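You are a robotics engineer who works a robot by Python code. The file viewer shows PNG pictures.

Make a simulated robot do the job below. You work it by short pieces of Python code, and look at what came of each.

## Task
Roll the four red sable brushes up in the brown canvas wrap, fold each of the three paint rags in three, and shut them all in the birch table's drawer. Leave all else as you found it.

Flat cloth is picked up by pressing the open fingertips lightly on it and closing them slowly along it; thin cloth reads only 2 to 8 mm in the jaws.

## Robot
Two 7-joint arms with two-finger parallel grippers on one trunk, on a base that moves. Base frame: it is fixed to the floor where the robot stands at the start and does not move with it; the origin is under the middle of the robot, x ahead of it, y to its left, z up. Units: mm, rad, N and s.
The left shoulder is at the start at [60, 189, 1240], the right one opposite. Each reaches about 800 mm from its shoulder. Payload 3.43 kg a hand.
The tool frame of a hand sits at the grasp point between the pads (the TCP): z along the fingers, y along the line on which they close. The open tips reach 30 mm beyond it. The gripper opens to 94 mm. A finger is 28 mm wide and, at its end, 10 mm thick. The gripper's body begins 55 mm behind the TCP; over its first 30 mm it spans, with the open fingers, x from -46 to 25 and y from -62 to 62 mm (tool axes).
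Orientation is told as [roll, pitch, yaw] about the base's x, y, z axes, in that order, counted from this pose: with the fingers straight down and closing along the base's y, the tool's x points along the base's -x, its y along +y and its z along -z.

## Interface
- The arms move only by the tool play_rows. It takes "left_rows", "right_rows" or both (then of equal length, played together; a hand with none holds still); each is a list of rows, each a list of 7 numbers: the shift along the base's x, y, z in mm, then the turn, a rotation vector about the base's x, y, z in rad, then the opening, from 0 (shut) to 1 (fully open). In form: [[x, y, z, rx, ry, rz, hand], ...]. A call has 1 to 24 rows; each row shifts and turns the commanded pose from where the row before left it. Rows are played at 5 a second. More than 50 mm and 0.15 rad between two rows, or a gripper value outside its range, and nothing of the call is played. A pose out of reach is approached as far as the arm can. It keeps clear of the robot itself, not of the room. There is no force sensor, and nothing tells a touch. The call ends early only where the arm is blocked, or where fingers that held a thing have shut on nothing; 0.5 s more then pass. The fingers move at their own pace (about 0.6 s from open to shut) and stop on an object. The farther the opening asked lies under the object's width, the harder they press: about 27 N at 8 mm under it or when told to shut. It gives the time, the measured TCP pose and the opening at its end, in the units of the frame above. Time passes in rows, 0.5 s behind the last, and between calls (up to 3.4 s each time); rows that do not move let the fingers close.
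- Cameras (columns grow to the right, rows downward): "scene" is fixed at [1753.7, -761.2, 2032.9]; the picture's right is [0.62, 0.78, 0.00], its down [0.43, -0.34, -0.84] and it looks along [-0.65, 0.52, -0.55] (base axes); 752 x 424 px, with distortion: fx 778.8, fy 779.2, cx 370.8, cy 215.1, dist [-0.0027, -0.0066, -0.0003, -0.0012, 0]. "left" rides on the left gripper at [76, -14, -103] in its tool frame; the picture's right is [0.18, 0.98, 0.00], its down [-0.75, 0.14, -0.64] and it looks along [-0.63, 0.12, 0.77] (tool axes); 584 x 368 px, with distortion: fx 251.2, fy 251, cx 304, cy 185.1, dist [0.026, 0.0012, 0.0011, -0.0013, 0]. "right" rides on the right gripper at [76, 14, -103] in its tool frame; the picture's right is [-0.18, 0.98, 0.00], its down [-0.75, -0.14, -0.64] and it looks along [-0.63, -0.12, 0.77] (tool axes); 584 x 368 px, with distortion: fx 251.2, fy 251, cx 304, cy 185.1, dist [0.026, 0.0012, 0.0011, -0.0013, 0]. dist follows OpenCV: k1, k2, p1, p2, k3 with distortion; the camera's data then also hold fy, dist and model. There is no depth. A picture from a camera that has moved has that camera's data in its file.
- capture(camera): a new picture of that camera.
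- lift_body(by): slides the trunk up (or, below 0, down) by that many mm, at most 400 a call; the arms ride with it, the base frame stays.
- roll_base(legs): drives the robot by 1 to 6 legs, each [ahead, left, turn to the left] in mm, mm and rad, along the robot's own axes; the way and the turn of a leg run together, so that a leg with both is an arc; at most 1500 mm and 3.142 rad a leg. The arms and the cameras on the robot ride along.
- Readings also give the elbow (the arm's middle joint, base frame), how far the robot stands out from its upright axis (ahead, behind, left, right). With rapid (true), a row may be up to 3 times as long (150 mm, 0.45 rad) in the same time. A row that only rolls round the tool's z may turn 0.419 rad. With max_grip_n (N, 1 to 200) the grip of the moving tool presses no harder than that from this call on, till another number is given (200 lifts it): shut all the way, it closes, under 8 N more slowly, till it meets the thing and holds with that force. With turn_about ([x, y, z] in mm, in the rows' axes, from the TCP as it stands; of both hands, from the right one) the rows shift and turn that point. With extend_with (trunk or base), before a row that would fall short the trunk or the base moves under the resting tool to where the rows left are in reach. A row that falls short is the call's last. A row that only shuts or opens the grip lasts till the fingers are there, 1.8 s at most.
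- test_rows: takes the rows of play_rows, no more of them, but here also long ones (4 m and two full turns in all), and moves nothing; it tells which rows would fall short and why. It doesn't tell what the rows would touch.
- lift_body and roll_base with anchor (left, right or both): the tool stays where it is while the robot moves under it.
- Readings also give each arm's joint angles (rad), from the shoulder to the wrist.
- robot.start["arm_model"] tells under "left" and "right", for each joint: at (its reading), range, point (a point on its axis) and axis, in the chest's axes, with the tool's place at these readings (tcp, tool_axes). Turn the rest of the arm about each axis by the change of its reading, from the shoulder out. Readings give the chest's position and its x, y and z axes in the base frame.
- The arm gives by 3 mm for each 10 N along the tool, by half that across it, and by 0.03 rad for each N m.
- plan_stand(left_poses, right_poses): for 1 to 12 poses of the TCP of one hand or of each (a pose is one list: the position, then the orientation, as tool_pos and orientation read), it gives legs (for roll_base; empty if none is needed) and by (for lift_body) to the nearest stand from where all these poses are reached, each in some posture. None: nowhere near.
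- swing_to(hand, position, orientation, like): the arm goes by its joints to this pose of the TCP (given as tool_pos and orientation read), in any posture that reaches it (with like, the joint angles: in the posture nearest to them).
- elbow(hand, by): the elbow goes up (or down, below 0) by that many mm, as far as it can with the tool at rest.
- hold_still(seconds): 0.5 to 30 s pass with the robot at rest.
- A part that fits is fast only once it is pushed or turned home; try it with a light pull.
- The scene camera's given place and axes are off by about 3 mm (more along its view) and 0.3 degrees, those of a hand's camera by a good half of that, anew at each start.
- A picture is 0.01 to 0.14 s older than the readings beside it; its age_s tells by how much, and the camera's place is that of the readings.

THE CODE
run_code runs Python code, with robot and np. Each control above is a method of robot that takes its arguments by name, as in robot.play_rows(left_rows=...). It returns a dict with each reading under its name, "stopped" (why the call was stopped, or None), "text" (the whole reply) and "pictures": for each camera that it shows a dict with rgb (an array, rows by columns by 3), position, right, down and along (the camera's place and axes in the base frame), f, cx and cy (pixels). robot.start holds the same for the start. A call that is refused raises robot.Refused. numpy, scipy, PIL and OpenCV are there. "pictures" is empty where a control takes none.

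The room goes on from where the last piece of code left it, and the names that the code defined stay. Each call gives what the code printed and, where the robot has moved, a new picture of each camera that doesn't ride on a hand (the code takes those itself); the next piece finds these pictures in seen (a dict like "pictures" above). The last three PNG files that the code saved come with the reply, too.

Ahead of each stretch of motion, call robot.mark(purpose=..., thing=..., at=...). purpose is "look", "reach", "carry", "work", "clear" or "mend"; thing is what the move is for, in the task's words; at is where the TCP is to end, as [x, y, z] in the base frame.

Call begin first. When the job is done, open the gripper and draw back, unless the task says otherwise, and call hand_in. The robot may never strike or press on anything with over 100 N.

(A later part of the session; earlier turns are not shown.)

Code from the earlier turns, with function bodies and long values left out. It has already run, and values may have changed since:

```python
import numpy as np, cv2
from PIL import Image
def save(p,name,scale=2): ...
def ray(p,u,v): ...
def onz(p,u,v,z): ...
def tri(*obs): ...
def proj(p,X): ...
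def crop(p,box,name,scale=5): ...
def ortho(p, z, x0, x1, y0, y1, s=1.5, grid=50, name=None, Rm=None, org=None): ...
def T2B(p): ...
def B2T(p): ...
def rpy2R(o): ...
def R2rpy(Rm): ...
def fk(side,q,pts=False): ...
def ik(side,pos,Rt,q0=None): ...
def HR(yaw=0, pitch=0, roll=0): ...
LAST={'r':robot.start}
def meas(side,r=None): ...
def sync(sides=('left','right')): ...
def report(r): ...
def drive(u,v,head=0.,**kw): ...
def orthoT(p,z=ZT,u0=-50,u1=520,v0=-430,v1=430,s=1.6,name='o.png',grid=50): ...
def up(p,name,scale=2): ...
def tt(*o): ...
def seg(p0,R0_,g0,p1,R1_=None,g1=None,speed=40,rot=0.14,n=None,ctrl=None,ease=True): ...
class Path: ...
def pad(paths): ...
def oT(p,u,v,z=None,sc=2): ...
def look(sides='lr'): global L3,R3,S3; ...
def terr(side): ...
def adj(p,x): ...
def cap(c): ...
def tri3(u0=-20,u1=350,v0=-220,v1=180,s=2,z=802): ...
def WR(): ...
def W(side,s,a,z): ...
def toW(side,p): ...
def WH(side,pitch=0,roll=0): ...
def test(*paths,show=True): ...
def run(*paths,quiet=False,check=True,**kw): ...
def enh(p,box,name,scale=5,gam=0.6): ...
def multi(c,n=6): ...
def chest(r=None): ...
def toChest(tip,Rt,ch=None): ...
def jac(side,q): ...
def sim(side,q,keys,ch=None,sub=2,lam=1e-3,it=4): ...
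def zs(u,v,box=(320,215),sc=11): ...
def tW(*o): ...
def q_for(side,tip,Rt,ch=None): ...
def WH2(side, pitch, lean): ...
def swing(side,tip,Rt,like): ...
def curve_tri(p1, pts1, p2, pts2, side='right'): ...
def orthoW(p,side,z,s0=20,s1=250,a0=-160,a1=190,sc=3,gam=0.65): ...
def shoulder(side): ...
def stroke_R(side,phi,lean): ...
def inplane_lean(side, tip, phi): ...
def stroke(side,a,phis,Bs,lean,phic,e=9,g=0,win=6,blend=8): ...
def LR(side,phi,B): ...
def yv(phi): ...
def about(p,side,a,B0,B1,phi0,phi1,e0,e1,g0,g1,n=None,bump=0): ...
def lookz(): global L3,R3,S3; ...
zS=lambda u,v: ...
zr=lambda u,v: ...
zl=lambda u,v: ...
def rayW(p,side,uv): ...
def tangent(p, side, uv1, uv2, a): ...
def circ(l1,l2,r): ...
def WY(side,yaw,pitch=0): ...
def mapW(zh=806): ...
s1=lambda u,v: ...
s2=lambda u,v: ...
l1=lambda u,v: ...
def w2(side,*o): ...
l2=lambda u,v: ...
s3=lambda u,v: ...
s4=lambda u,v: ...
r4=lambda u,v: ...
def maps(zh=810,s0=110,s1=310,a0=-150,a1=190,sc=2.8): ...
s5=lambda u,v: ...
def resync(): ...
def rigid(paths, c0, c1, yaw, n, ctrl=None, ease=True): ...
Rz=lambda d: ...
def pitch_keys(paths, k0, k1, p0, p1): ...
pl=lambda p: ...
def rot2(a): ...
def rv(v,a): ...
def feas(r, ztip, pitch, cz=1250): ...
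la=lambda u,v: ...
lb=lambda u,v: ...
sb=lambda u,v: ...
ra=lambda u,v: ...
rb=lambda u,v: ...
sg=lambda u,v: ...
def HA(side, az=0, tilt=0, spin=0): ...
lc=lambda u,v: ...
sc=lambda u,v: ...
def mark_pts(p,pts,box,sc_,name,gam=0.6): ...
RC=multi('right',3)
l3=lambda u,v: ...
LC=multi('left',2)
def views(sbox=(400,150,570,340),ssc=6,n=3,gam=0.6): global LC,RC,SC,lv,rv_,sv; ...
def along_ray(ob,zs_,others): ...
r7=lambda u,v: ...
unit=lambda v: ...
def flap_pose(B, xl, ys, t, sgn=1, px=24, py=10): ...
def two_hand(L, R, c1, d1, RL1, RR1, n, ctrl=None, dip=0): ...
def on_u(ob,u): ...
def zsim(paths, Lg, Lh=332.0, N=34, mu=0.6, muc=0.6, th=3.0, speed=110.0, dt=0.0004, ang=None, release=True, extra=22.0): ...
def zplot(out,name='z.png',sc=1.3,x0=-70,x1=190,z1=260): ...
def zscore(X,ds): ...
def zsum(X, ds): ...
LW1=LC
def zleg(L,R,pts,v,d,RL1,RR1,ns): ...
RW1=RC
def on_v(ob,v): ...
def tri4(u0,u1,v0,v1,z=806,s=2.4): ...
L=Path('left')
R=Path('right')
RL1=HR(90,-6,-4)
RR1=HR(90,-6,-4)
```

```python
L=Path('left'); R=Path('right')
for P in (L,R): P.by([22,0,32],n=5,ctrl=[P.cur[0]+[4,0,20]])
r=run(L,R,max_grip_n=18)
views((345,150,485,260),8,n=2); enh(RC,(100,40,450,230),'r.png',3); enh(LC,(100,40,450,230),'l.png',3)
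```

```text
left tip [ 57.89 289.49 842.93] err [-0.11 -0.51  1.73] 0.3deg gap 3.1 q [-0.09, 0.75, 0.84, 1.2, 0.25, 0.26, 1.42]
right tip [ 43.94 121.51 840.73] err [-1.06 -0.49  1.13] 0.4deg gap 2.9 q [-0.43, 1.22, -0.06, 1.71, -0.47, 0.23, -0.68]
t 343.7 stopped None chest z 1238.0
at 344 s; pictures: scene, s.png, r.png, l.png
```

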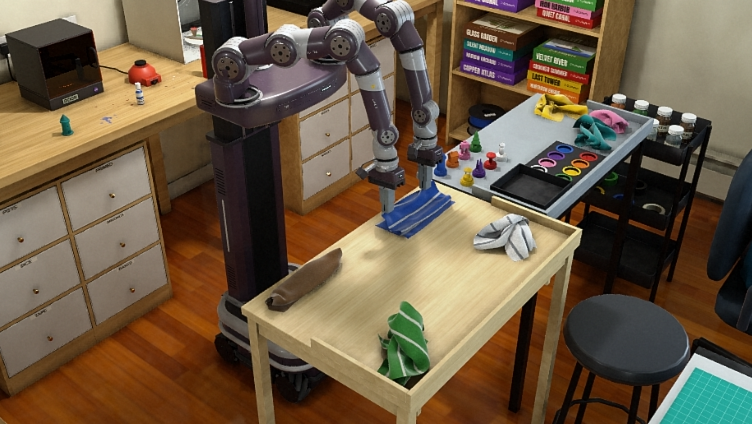

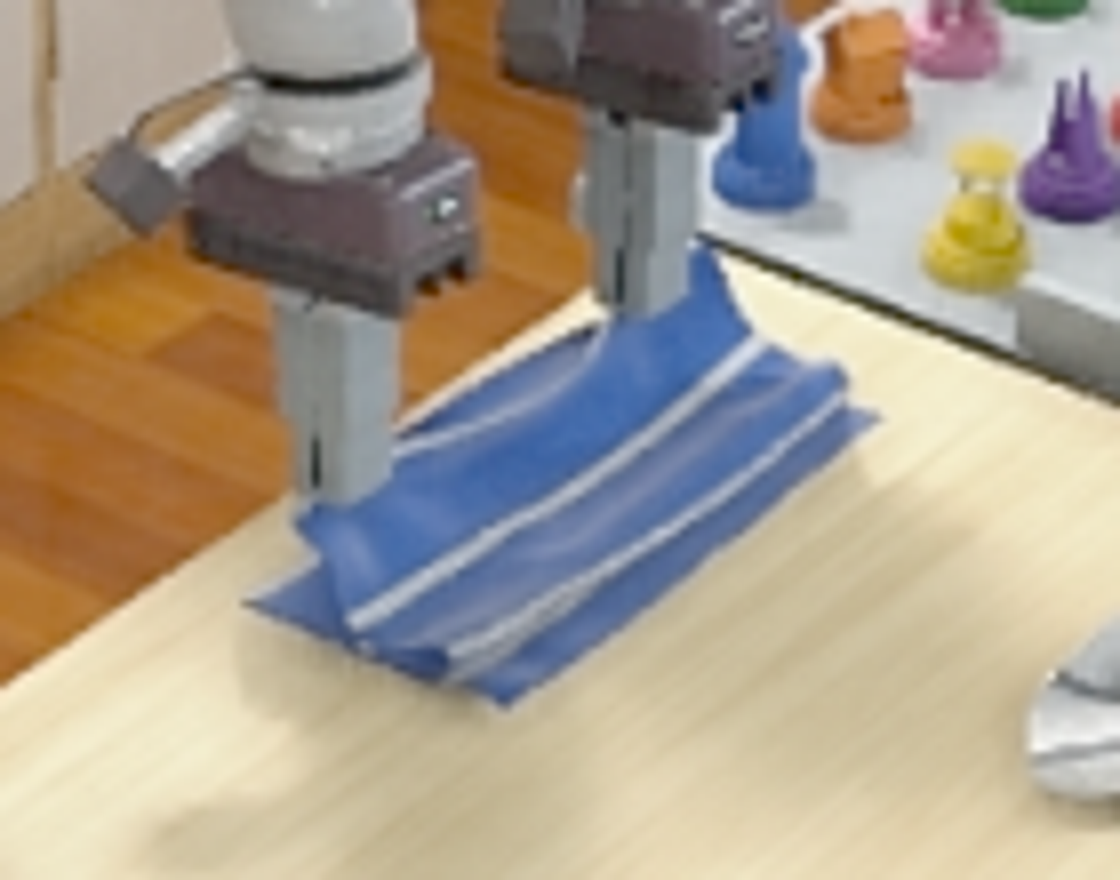

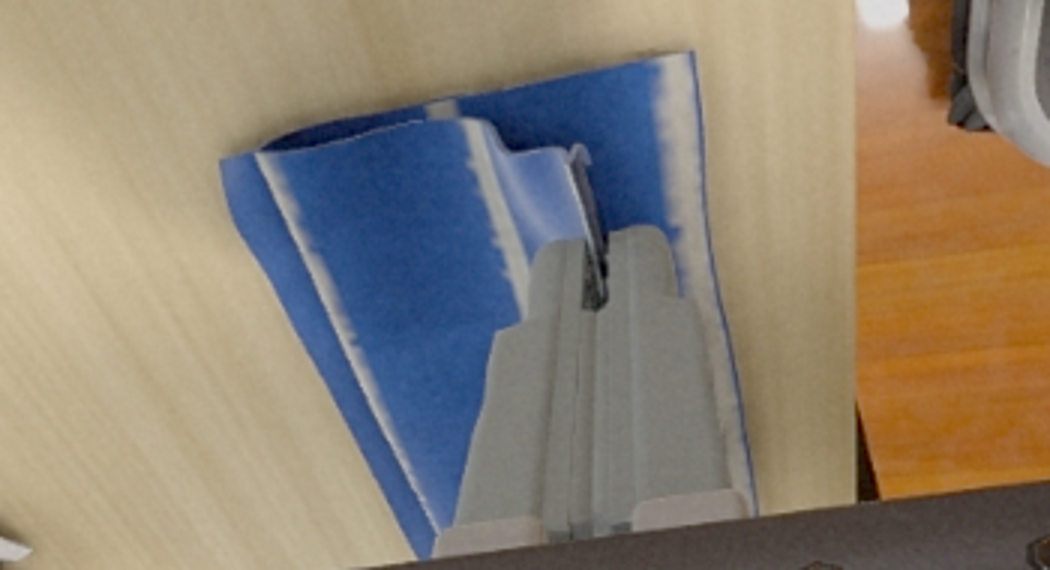

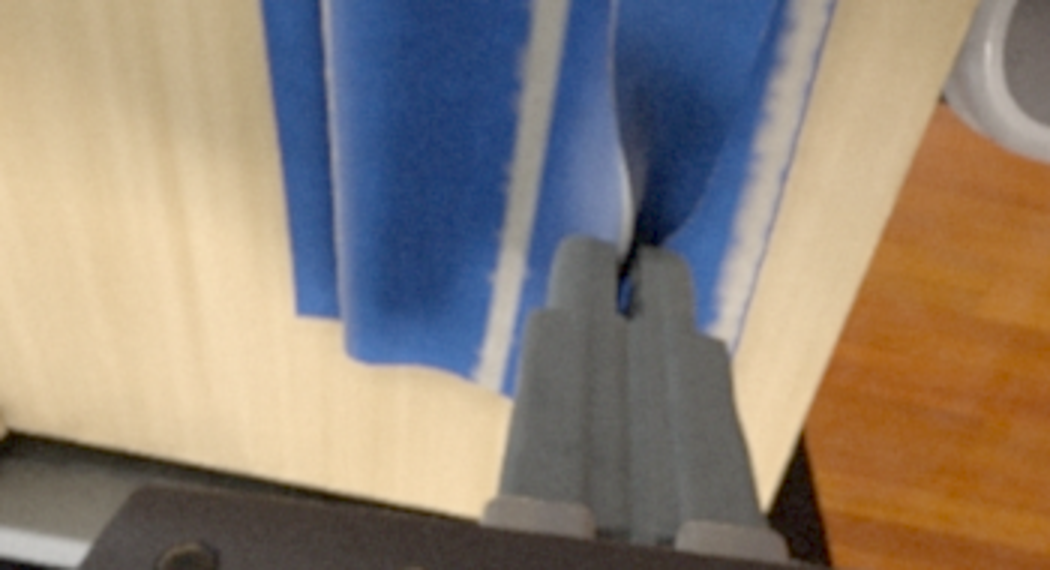

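```python
r3=lambda u,v:(RC,*zs(u,v,(100,40),3)); l3=lambda u,v:(LC,*zs(u,v,(100,40),3))
print('R fold1',B2T(onz(*r3(695,52),805)),B2T(onz(*r3(757,510),805)),'bottom',B2T(onz(*r3(220,160),803)),B2T(onz(*r3(420,555),803)),'s4',B2T(onz(*r3(440,100),806)),'nose',B2T(onz(*r3(255,155),814)))
print('L fold1',B2T(onz(*l3(735,345),808)),B2T(onz(*l3(835,5),808)),'bottom',B2T(onz(*l3(297,315),806)),B2T(onz(*l3(262,5),806)),'nose',B2T(onz(*l3(330,150),816)))
L=Path('left'); R=Path('right')
for P,du in ((L,9),(R,0)):
    c=P.cur[0]; v=c[1]; dz=2 if P is L else 0
    P.to([152+du,v,858+dz],n=9,ctrl=[[75+du,v,885+dz],[140+du,v,895+dz]])
r=run(L,R,max_grip_n=18)
views((345,150,485,260),8,n=2); enh(RC,(200,40,550,230),'r.png',3); enh(LC,(200,40,550,230),'l.png',3)
```

```text
R fold1 [ 23.83  86.77 805.  ] [ 19.79 214.06 805.  ] bottom [138.43  92.8  803.  ] [134.99 228.02 803.  ] s4 [ 79.44  87.24 806.  ] nose [121.94  90.58 814.  ]
L fold1 [ 25.87 308.61 808.  ] [ 28.02 232.44 808.  ] bottom [139.56 328.03 806.  ] [142.71 256.18 806.  ] nose [125.52 279.4  816.  ]
left tip [161.1  289.06 860.93] err [ 0.1  -0.94  0.93] 0.3deg gap 3.1 q [-0.07, 1.05, 0.52, 0.87, 0.12, 0.59, 1.54]
right tip [150.76 121.41 859.04] err [-1.24 -0.59  1.04] 0.1deg gap 2.9 q [-0.35, 1.42, -0.19, 1.25, -0.18, 0.6, -1.07]
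t 346.1 stopped None chest z 1238.0
at 346 s; pictures: scene, s.png, r.png, l.png
```

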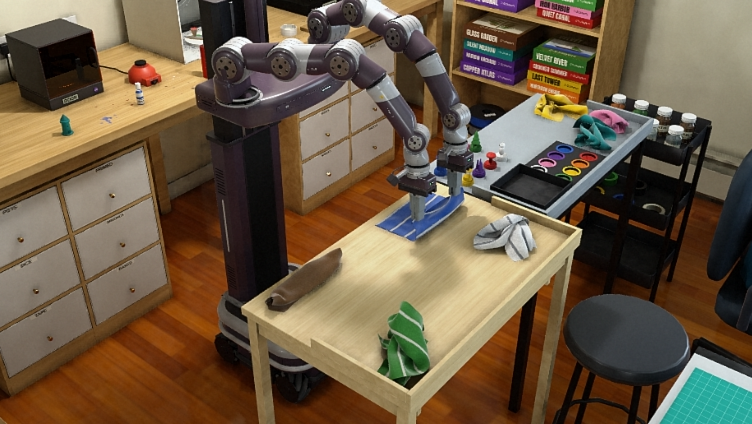

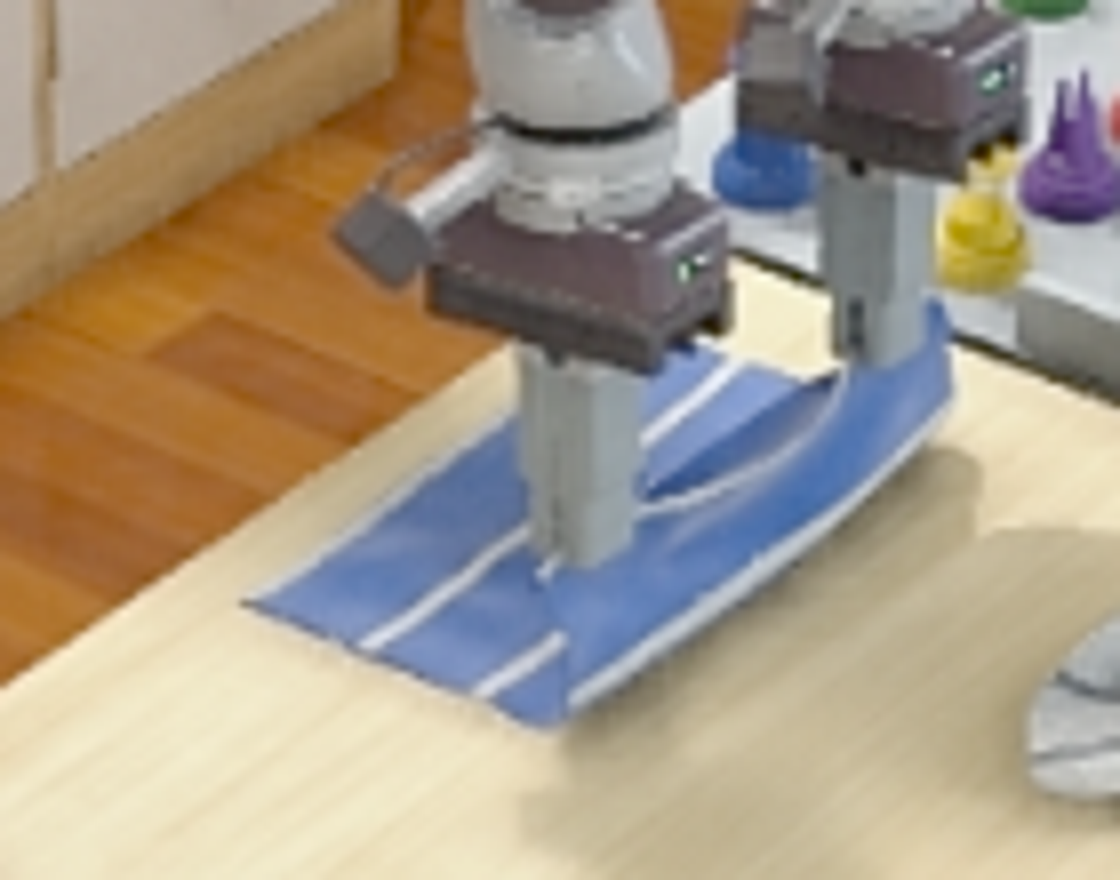

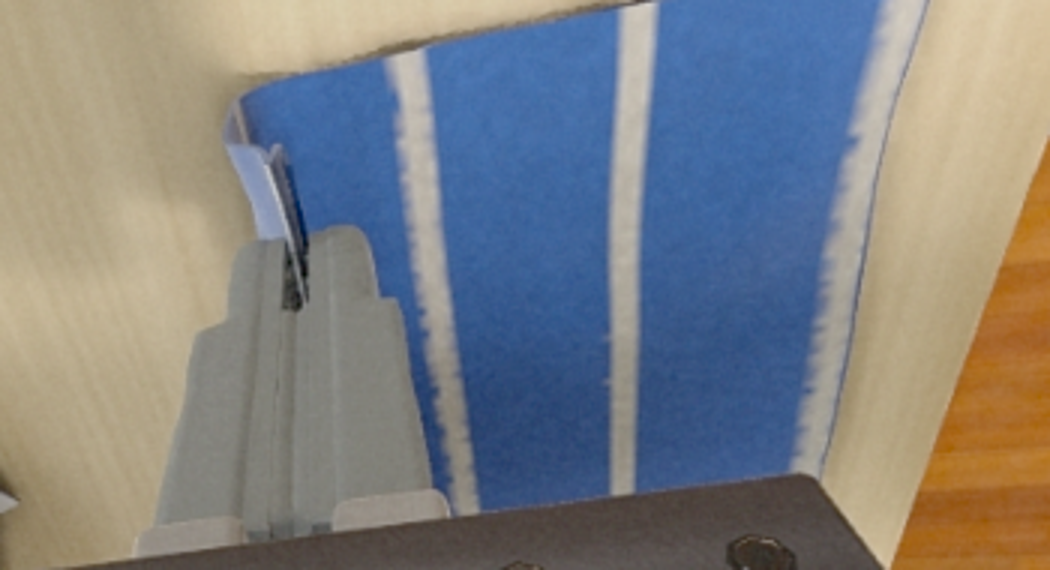

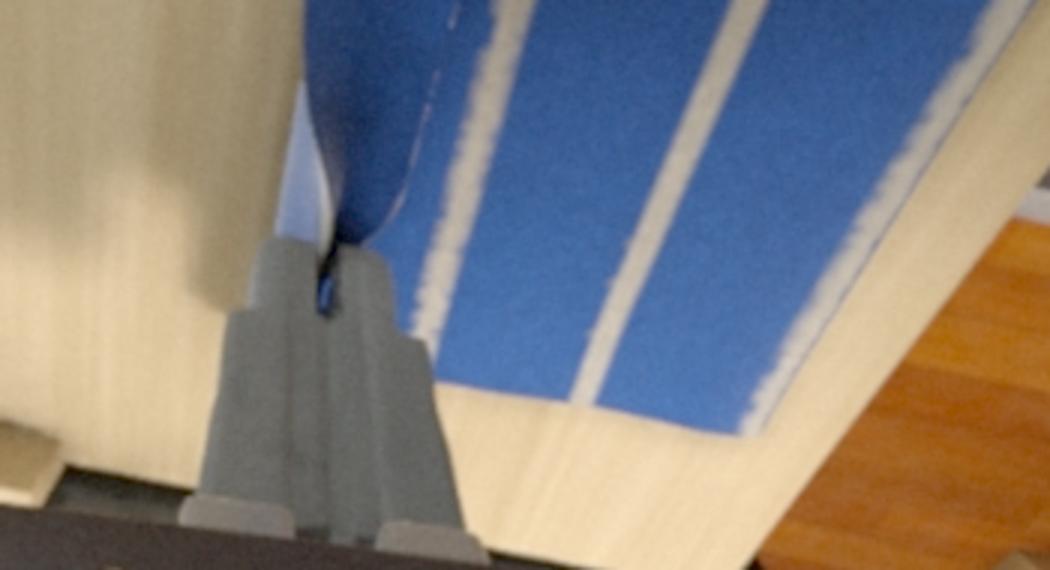

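```python
L=Path('left'); R=Path('right')
for P,du in ((L,5),(R,0)):
    c=P.cur[0]; v=c[1]; dz=2 if P is L else 0
    P.to([75+du,v,828+dz],n=9,ctrl=[[125+du,v,868+dz],[90+du,v,858+dz]])
r=run(L,R,max_grip_n=18)
views((345,150,485,260),8,n=2); enh(RC,(100,40,450,230),'r.png',3); enh(LC,(100,40,450,230),'l.png',3)
```

```text
left tip [ 80.1  289.43 831.63] err [ 0.1  -0.57  1.63] 0.3deg gap 3.1 q [-0.08, 0.85, 0.76, 1.12, 0.21, 0.3, 1.45]
right tip [ 73.67 121.26 829.14] err [-1.33 -0.74  1.14] 0.2deg gap 2.9 q [-0.41, 1.29, -0.06, 1.55, -0.36, 0.31, -0.82]
t 348.5 stopped None chest z 1238.0
at 348 s; pictures: scene, s.png, r.png, l.png
```

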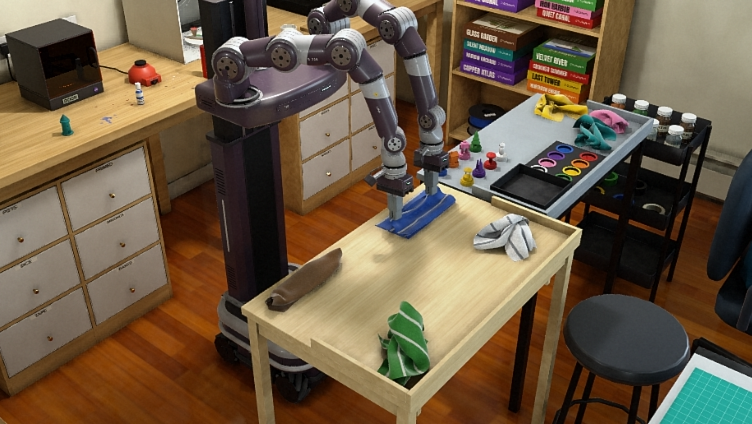

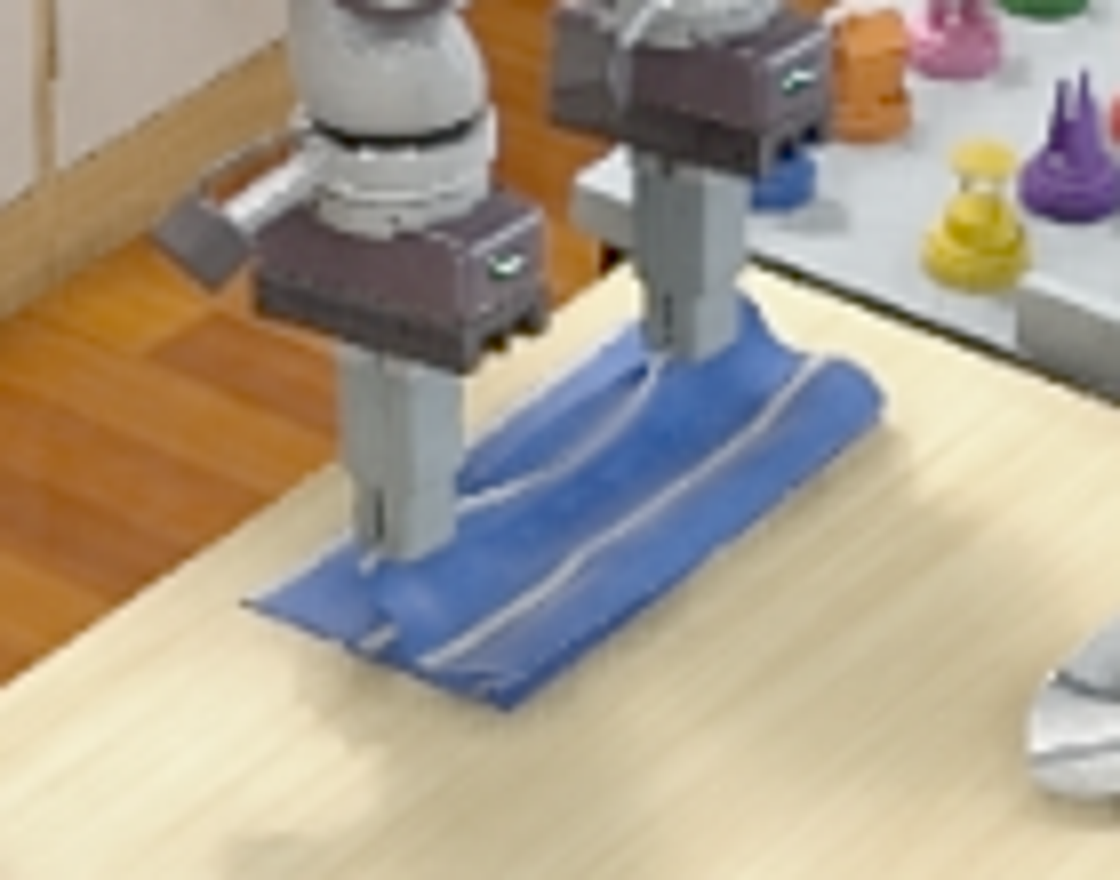

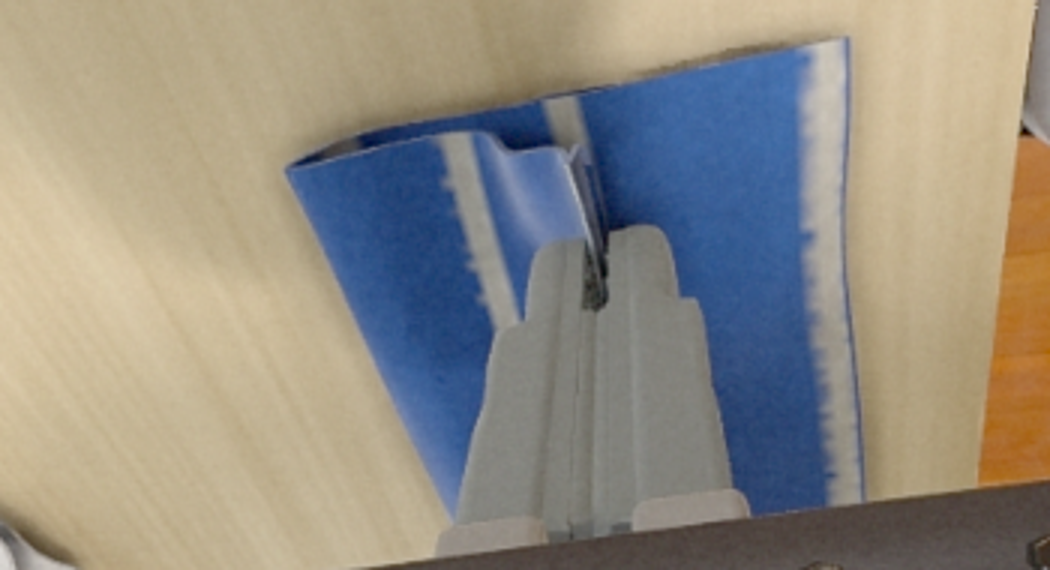

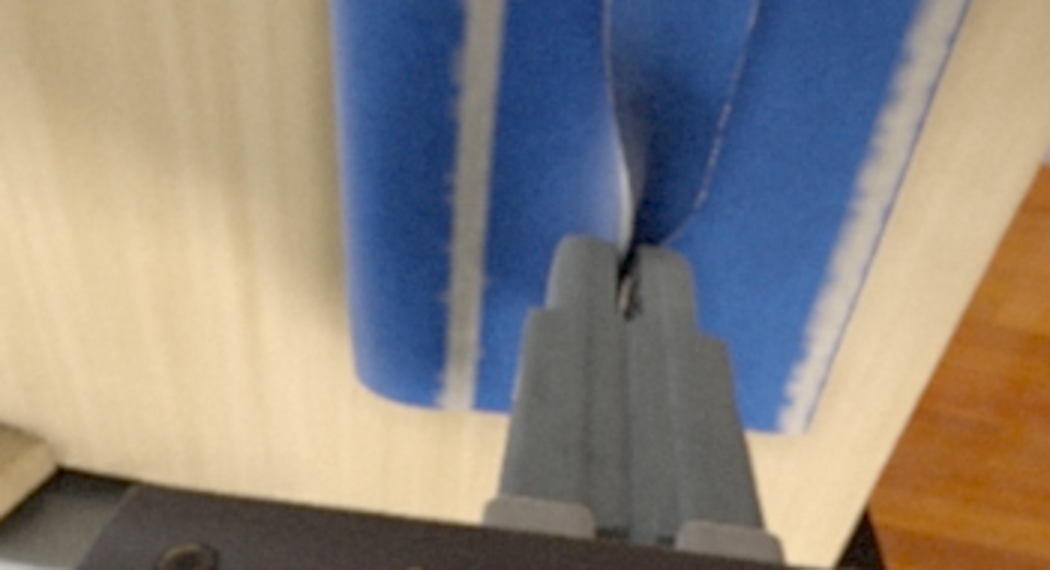

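```python
L=Path('left'); R=Path('right')
for P in (L,R): P.by([-5,0,0],n=1).by([-20,0,2],g=50,n=3,ease=False).wait(1).by([10,0,55],n=4)
robot.mark(purpose='clear',thing='blue paint rag',at=T2B(R.cur[0]+[0,0,30]).tolist())
r=run(L,R,max_grip_n=18)
views((345,150,485,260),8,n=3); tri4(-30,180,60,360)
```

```text
left tip [ 65.16 289.35 888.64] err [ 0.16 -0.65  1.64] 0.2deg gap 49.9 q [-0.09, 0.64, 0.78, 1.3, 0.19, 0.31, 1.48]
right tip [ 59.19 121.77 886.34] err [-0.81 -0.23  1.34] 0.1deg gap 49.9 q [-0.42, 1.1, -0.04, 1.71, -0.34, 0.33, -0.83]
t 350.7 stopped None chest z 1238.0
at 351 s; pictures: scene, r.png, l.png, o.png
```

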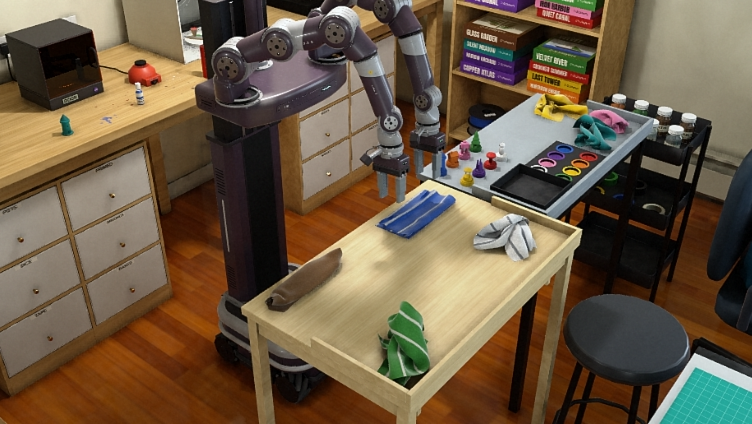

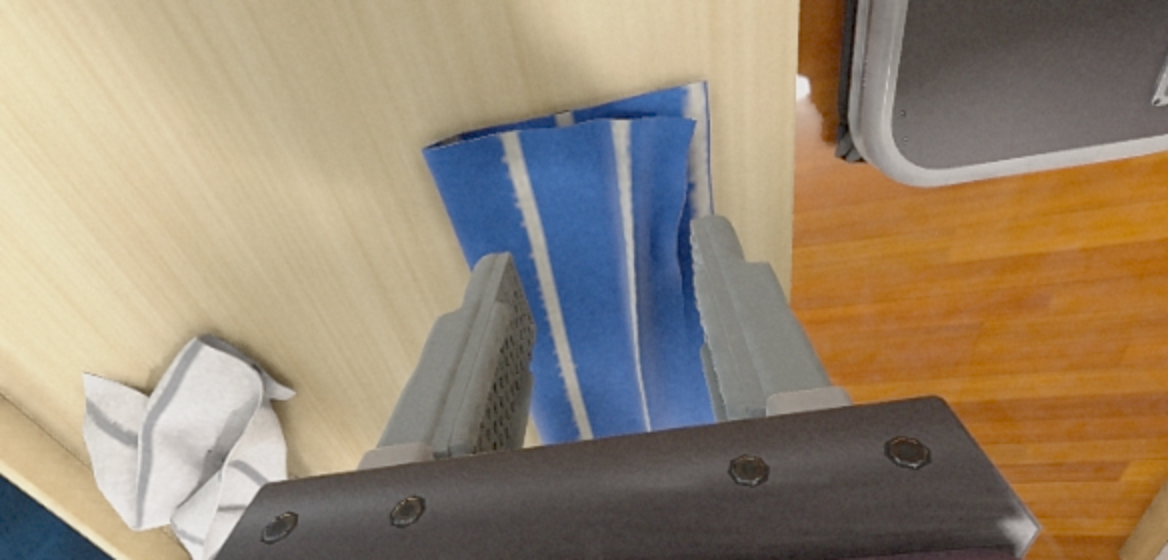

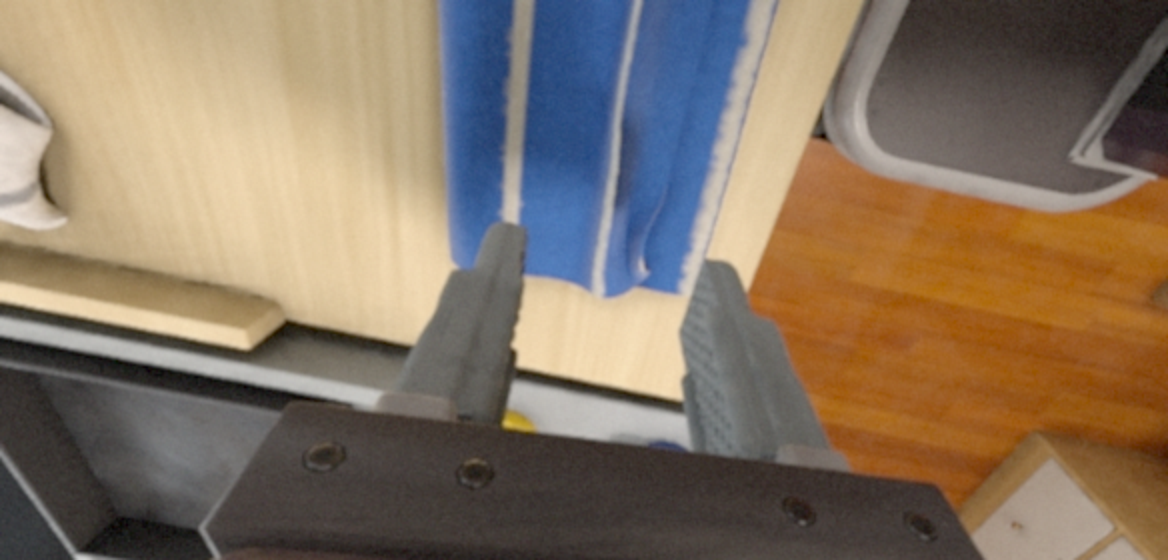

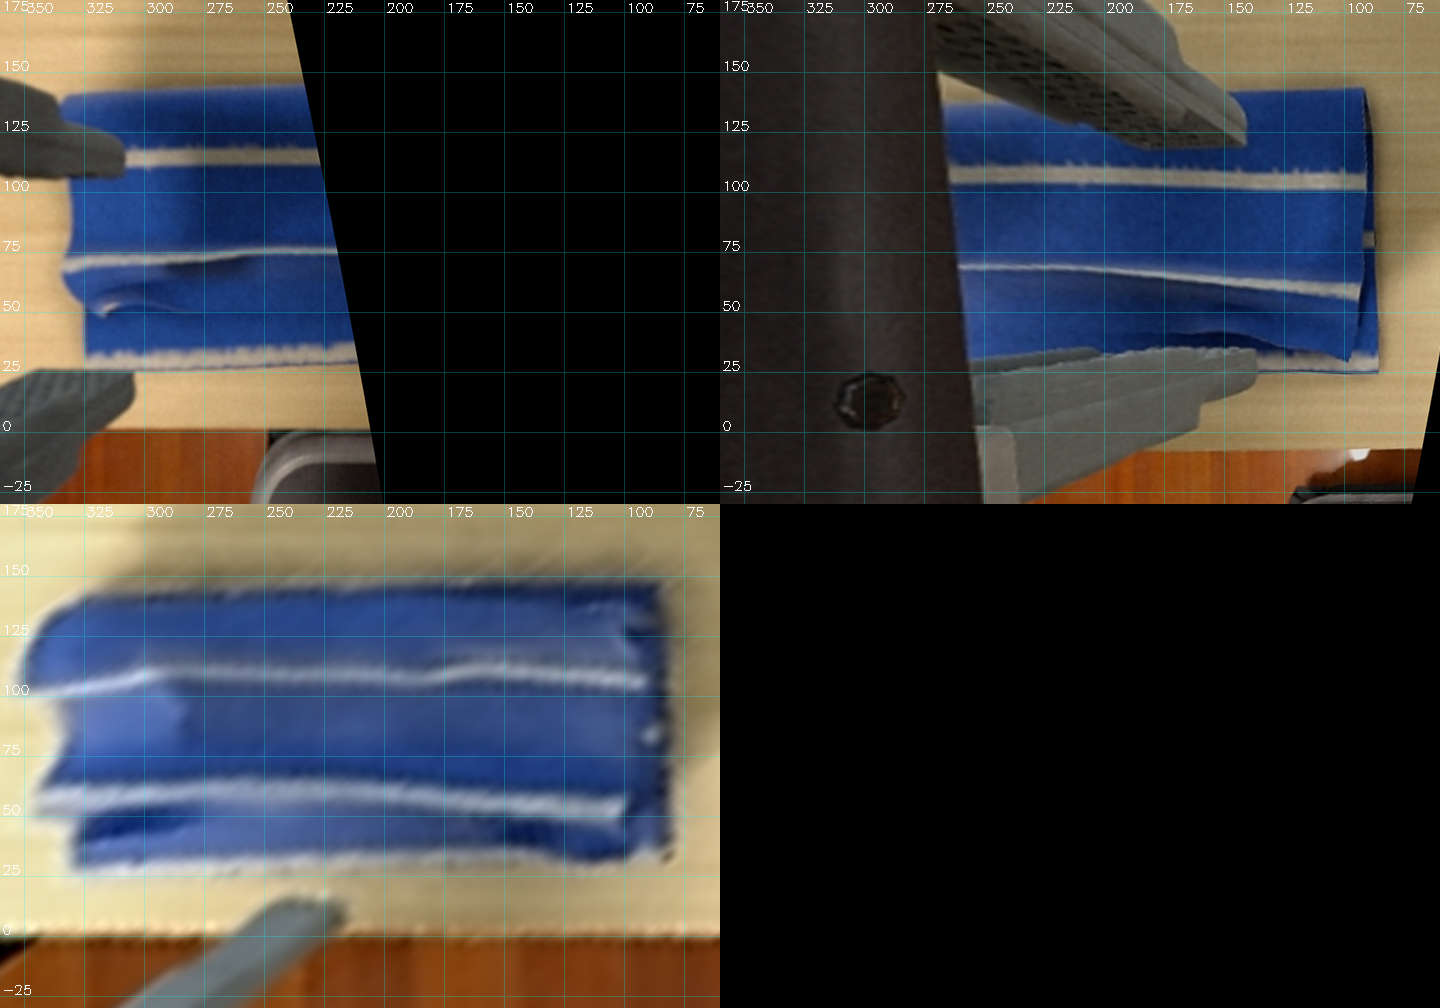

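```python
RW2=RC
def enh2(p,box,name,scale,lo=0.25,hi=0.95):
    a=p['rgb'][box[1]:box[3],box[0]:box[2]].astype(float)/255
    a=(np.clip((a-lo)/(hi-lo),0,1)*255).astype(np.uint8)
    im=Image.fromarray(a); im.resize((im.width*scale,im.height*scale),Image.BICUBIC).save(name)
enh2(LW1,(220,0,340,125),'l.png',8,0.1,0.8); enh2(RW2,(30,155,160,290),'r.png',8,0.15,0.85); enh2(RW1,(145,115,240,225),'r2.png',9,0.15,0.85)
```

```text
at 351 s; pictures: l.png, r.png, r2.png
```

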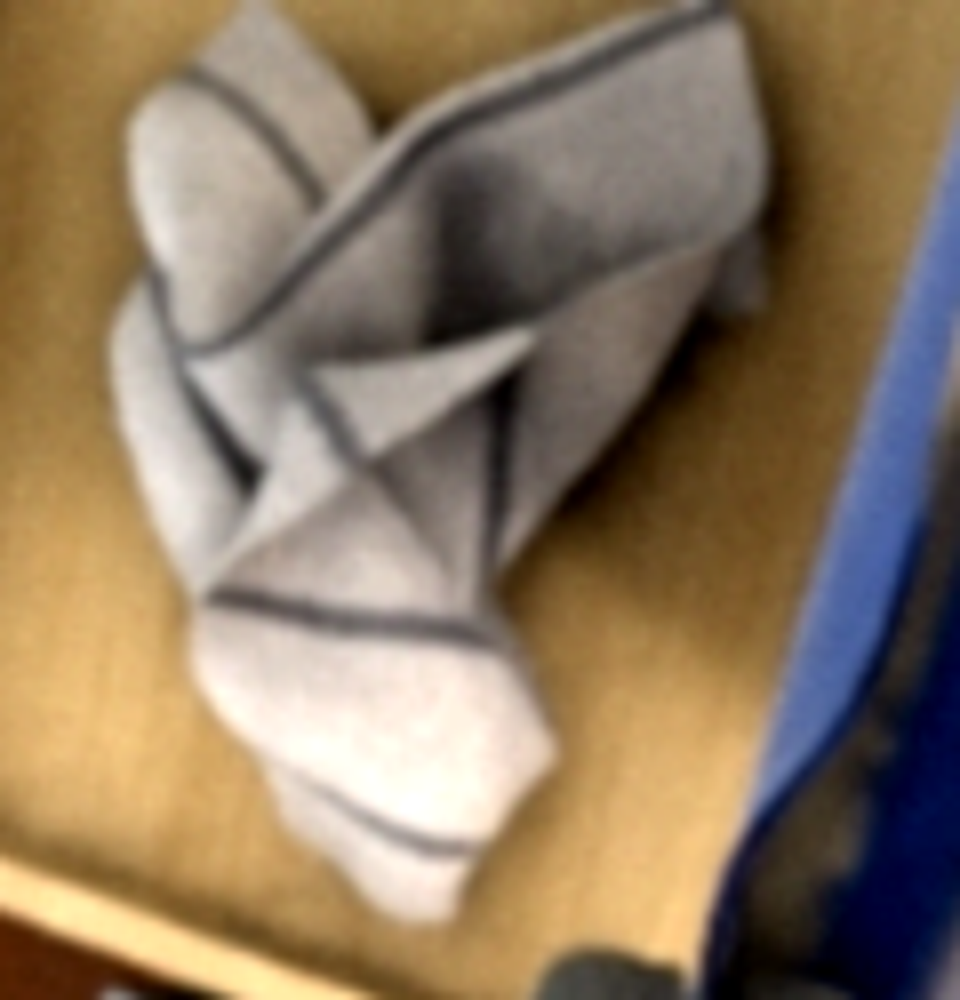

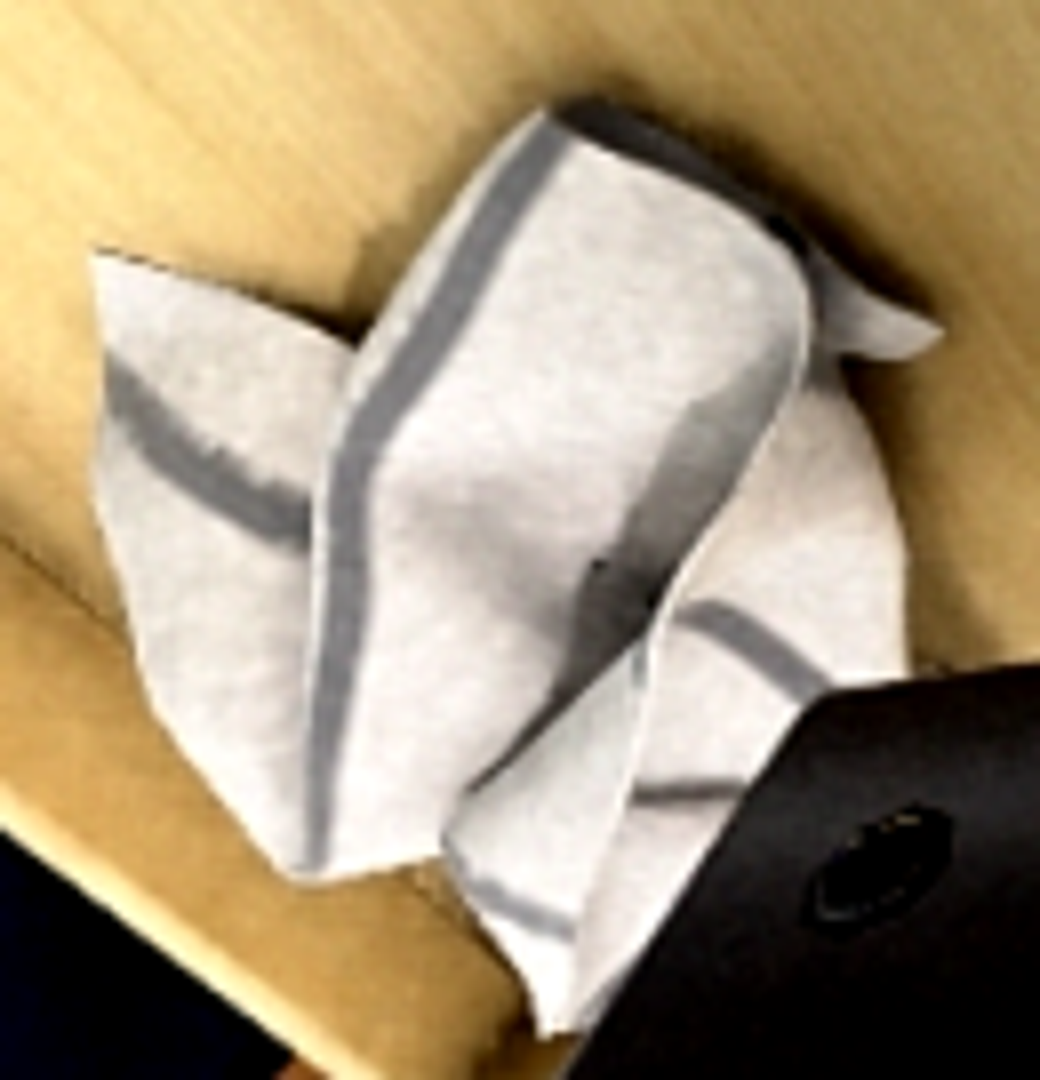

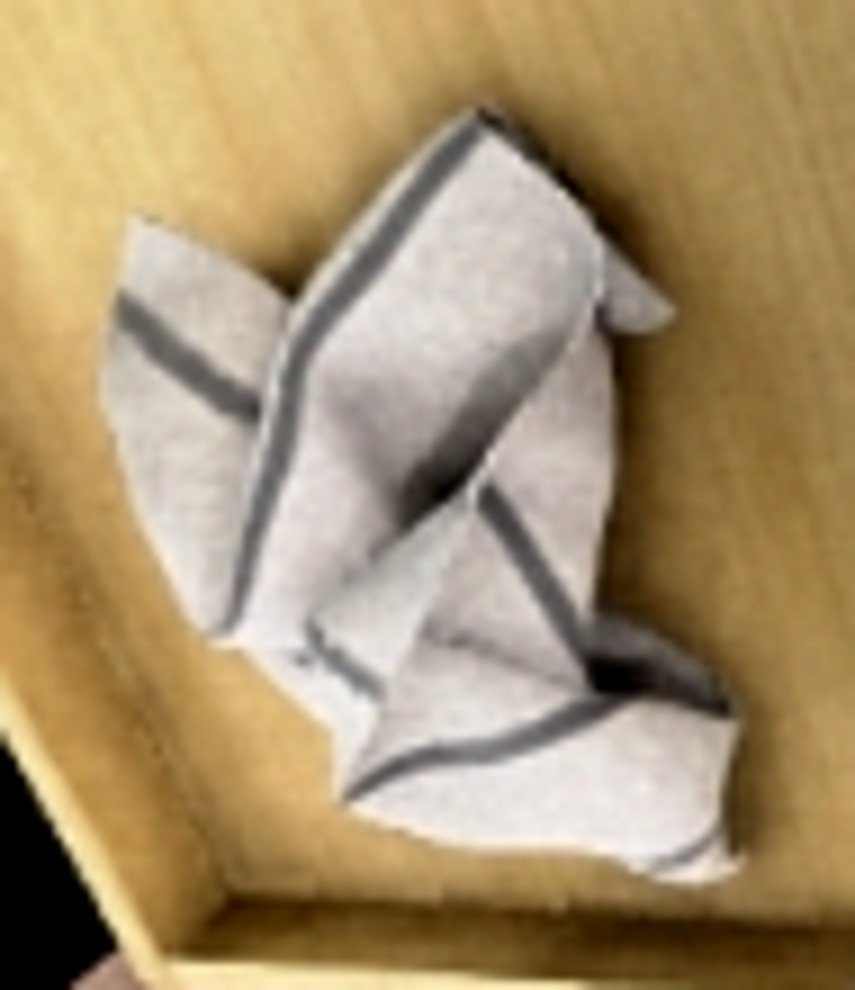

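```python
L=Path('left'); R=Path('right')
L.to([130,297,915],HR(10,-3,0),40,n=11); R.to([25,20,1010],Rz(22)@HR(0,-10,0),45,n=11)
for s,P in (('left',L),('right',R)):
    print(s); print(np.round(sim(s,LAST['r'][s+'_joint angles'],P.k)[[0,5,-1]],2))
robot.mark(purpose='reach',thing='white paint rag',at=T2B([430,195,835]).tolist())
r=run(L,R,max_grip_n=18,quiet=True)
r=drive(-125,40)
resync()
views((440,170,560,280),9,n=3); enh(LC,(110,0,510,230),'l.png',3,gam=0.8)
```

```text
left
[[-0.08  0.66  0.77  1.26  0.18  0.35  1.35  0.  ]
 [-0.08  0.74  0.69  1.13  0.08  0.52  0.82  0.  ]
 [-0.09  0.82  0.6   1.02 -0.01  0.64  0.26  0.  ]]
right
[[-0.4   1.07 -0.04  1.73 -0.3   0.32 -0.78  0.  ]
 [-0.27  0.84 -0.03  1.97 -0.08  0.25 -0.58  0.  ]
 [-0.13  0.63 -0.04  2.15  0.18  0.23 -0.43  0.  ]]
left tip [425.38 184.59 916.85] err [0. 0. 0.] 0.0deg gap 40.8 q [-0.09, 0.81, 0.6, 1.04, -0.0, 0.63, 0.26]
right tip [ 318.15  -91.69 1011.1 ] err [0. 0. 0.] 0.0deg gap 43.9 q [-0.12, 0.6, 0.0, 2.15, 0.21, 0.22, -0.46]
t 356.8 stopped None chest z 1238.1
robot T [-125.48   40.74    0.  ] 0.001
at 357 s; pictures: scene, s.png, r.png, l.png
```

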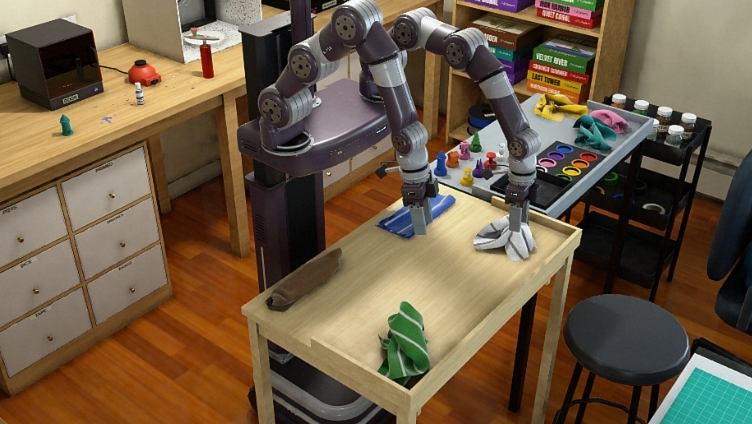

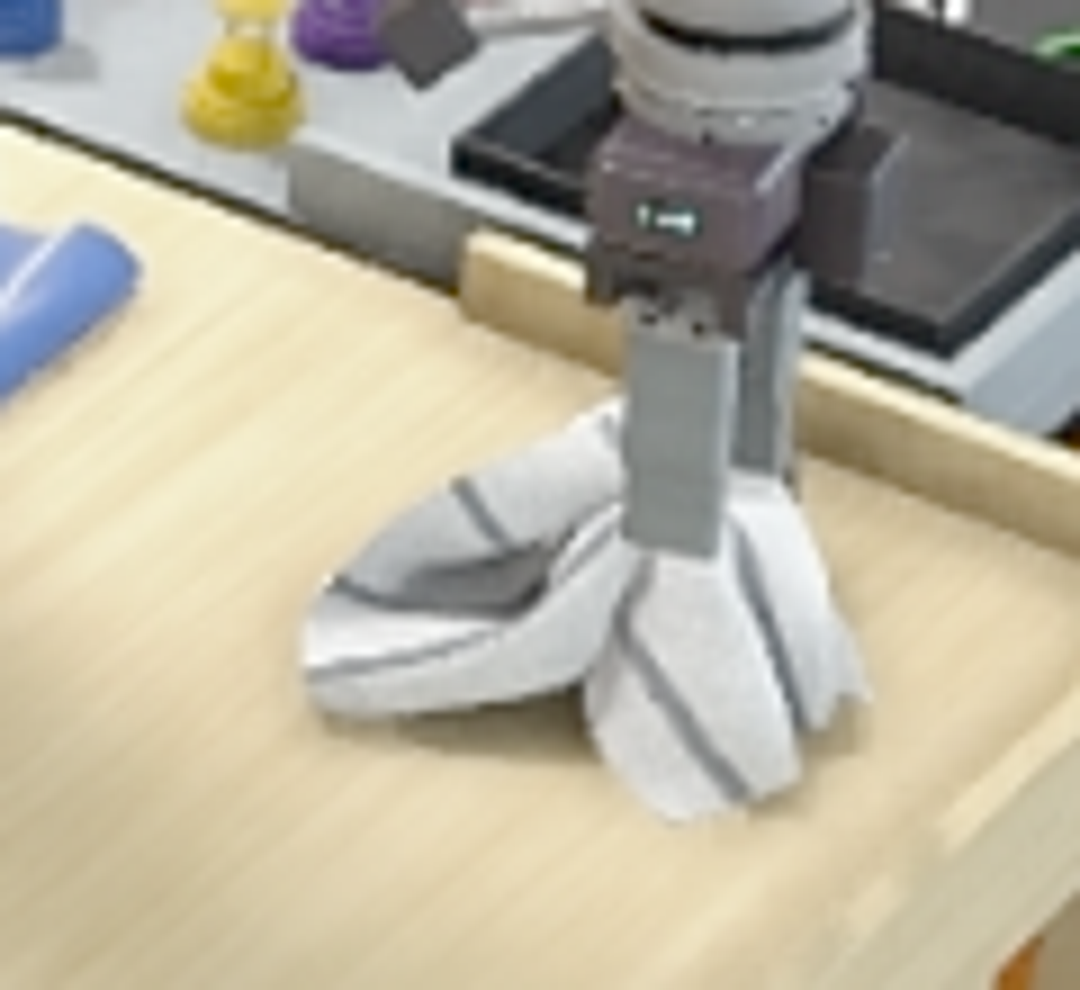

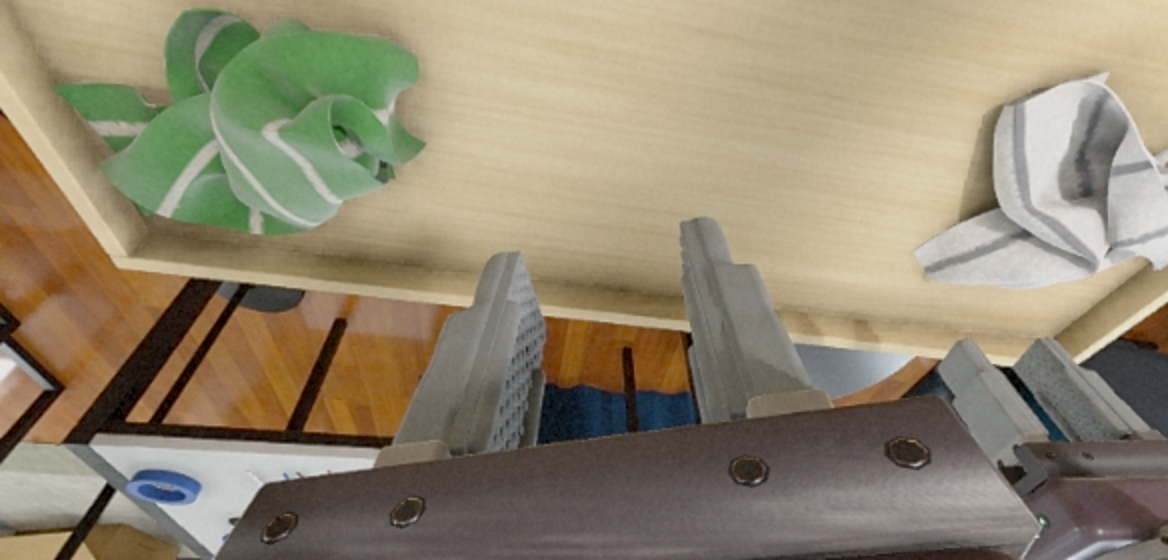

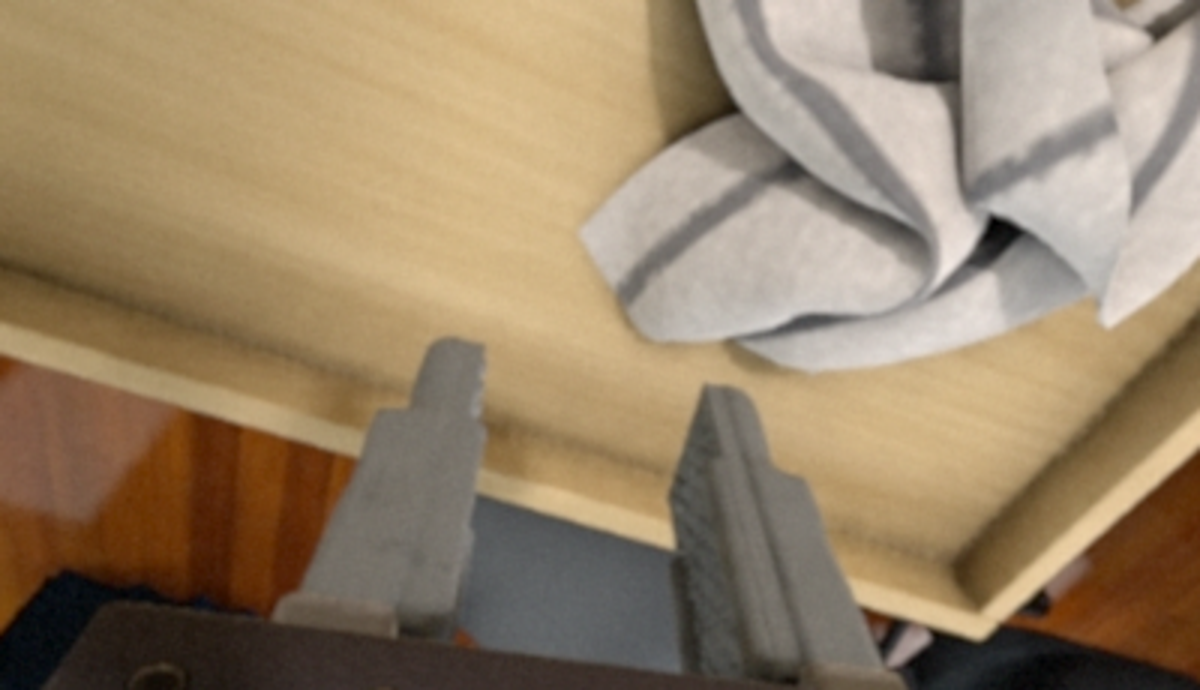

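```python
RG1=RC
l3=lambda u,v:(LC,*zs(u,v,(110,0),3))
C1=B2T(onz(*l3(580,232),804)); e1=B2T(onz(*l3(625,303),807)); e2=B2T(onz(*l3(640,168),807))
print(C1,e1,e2,tt(l3(580,232),rv_(915,252)),tt(l3(625,303),rv_(926,273)))
a1=np.degrees(np.arctan2(*(e1-C1)[[1,0]])); a2=np.degrees(np.arctan2(*(e2-C1)[[1,0]])); print(a1,a2)
bis=(a1+a2)/2; bd=np.array([np.cos(np.radians(bis)),np.sin(np.radians(bis)),0])
RL=Rz(bis-90)@HR(0,0,1.5)
cen=C1+bd*15; cen[2]=816
L=Path('left'); L.to(cen,RL,40,n=5,ctrl=[cen+[0,-3,50]]).to([*cen[:2],802.0],n=3)
print(cen,np.round(sim('left',LAST['r']['left_joint angles'],L.k)[-1],2))
r=run(L,max_grip_n=18)
LC=multi('left',2); enh(LC,(110,0,510,230),'l.png',3,gam=0.8)
```

```text
[428.17 182.18 804.  ] [443.16 203.4  807.  ] [404.1  192.06 807.  ] (array([421.97, 183.35, 806.26]), [5.4, 5.4]) (array([437.26, 204.07, 809.06]), [4.9, 4.9])
54.772603206501024 157.67754900885416
[423.98 196.58 816.  ] [-0.07  1.23  0.5   0.77 -0.04  0.65  0.39  0.  ]
left tip [424.21 196.75 806.02] err [0.22 0.17 4.02] 0.4deg gap 40.8 q [-0.08, 1.21, 0.5, 0.79, -0.05, 0.65, 0.41]
right tip [ 317.62  -91.78 1011.3 ] err [-0.53 -0.09  1.2 ] 0.0deg gap 43.9 q [-0.12, 0.6, 0.0, 2.15, 0.21, 0.22, -0.46]
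t 358.6 stopped None chest z 1238.3
at 359 s; pictures: scene, l.png
```

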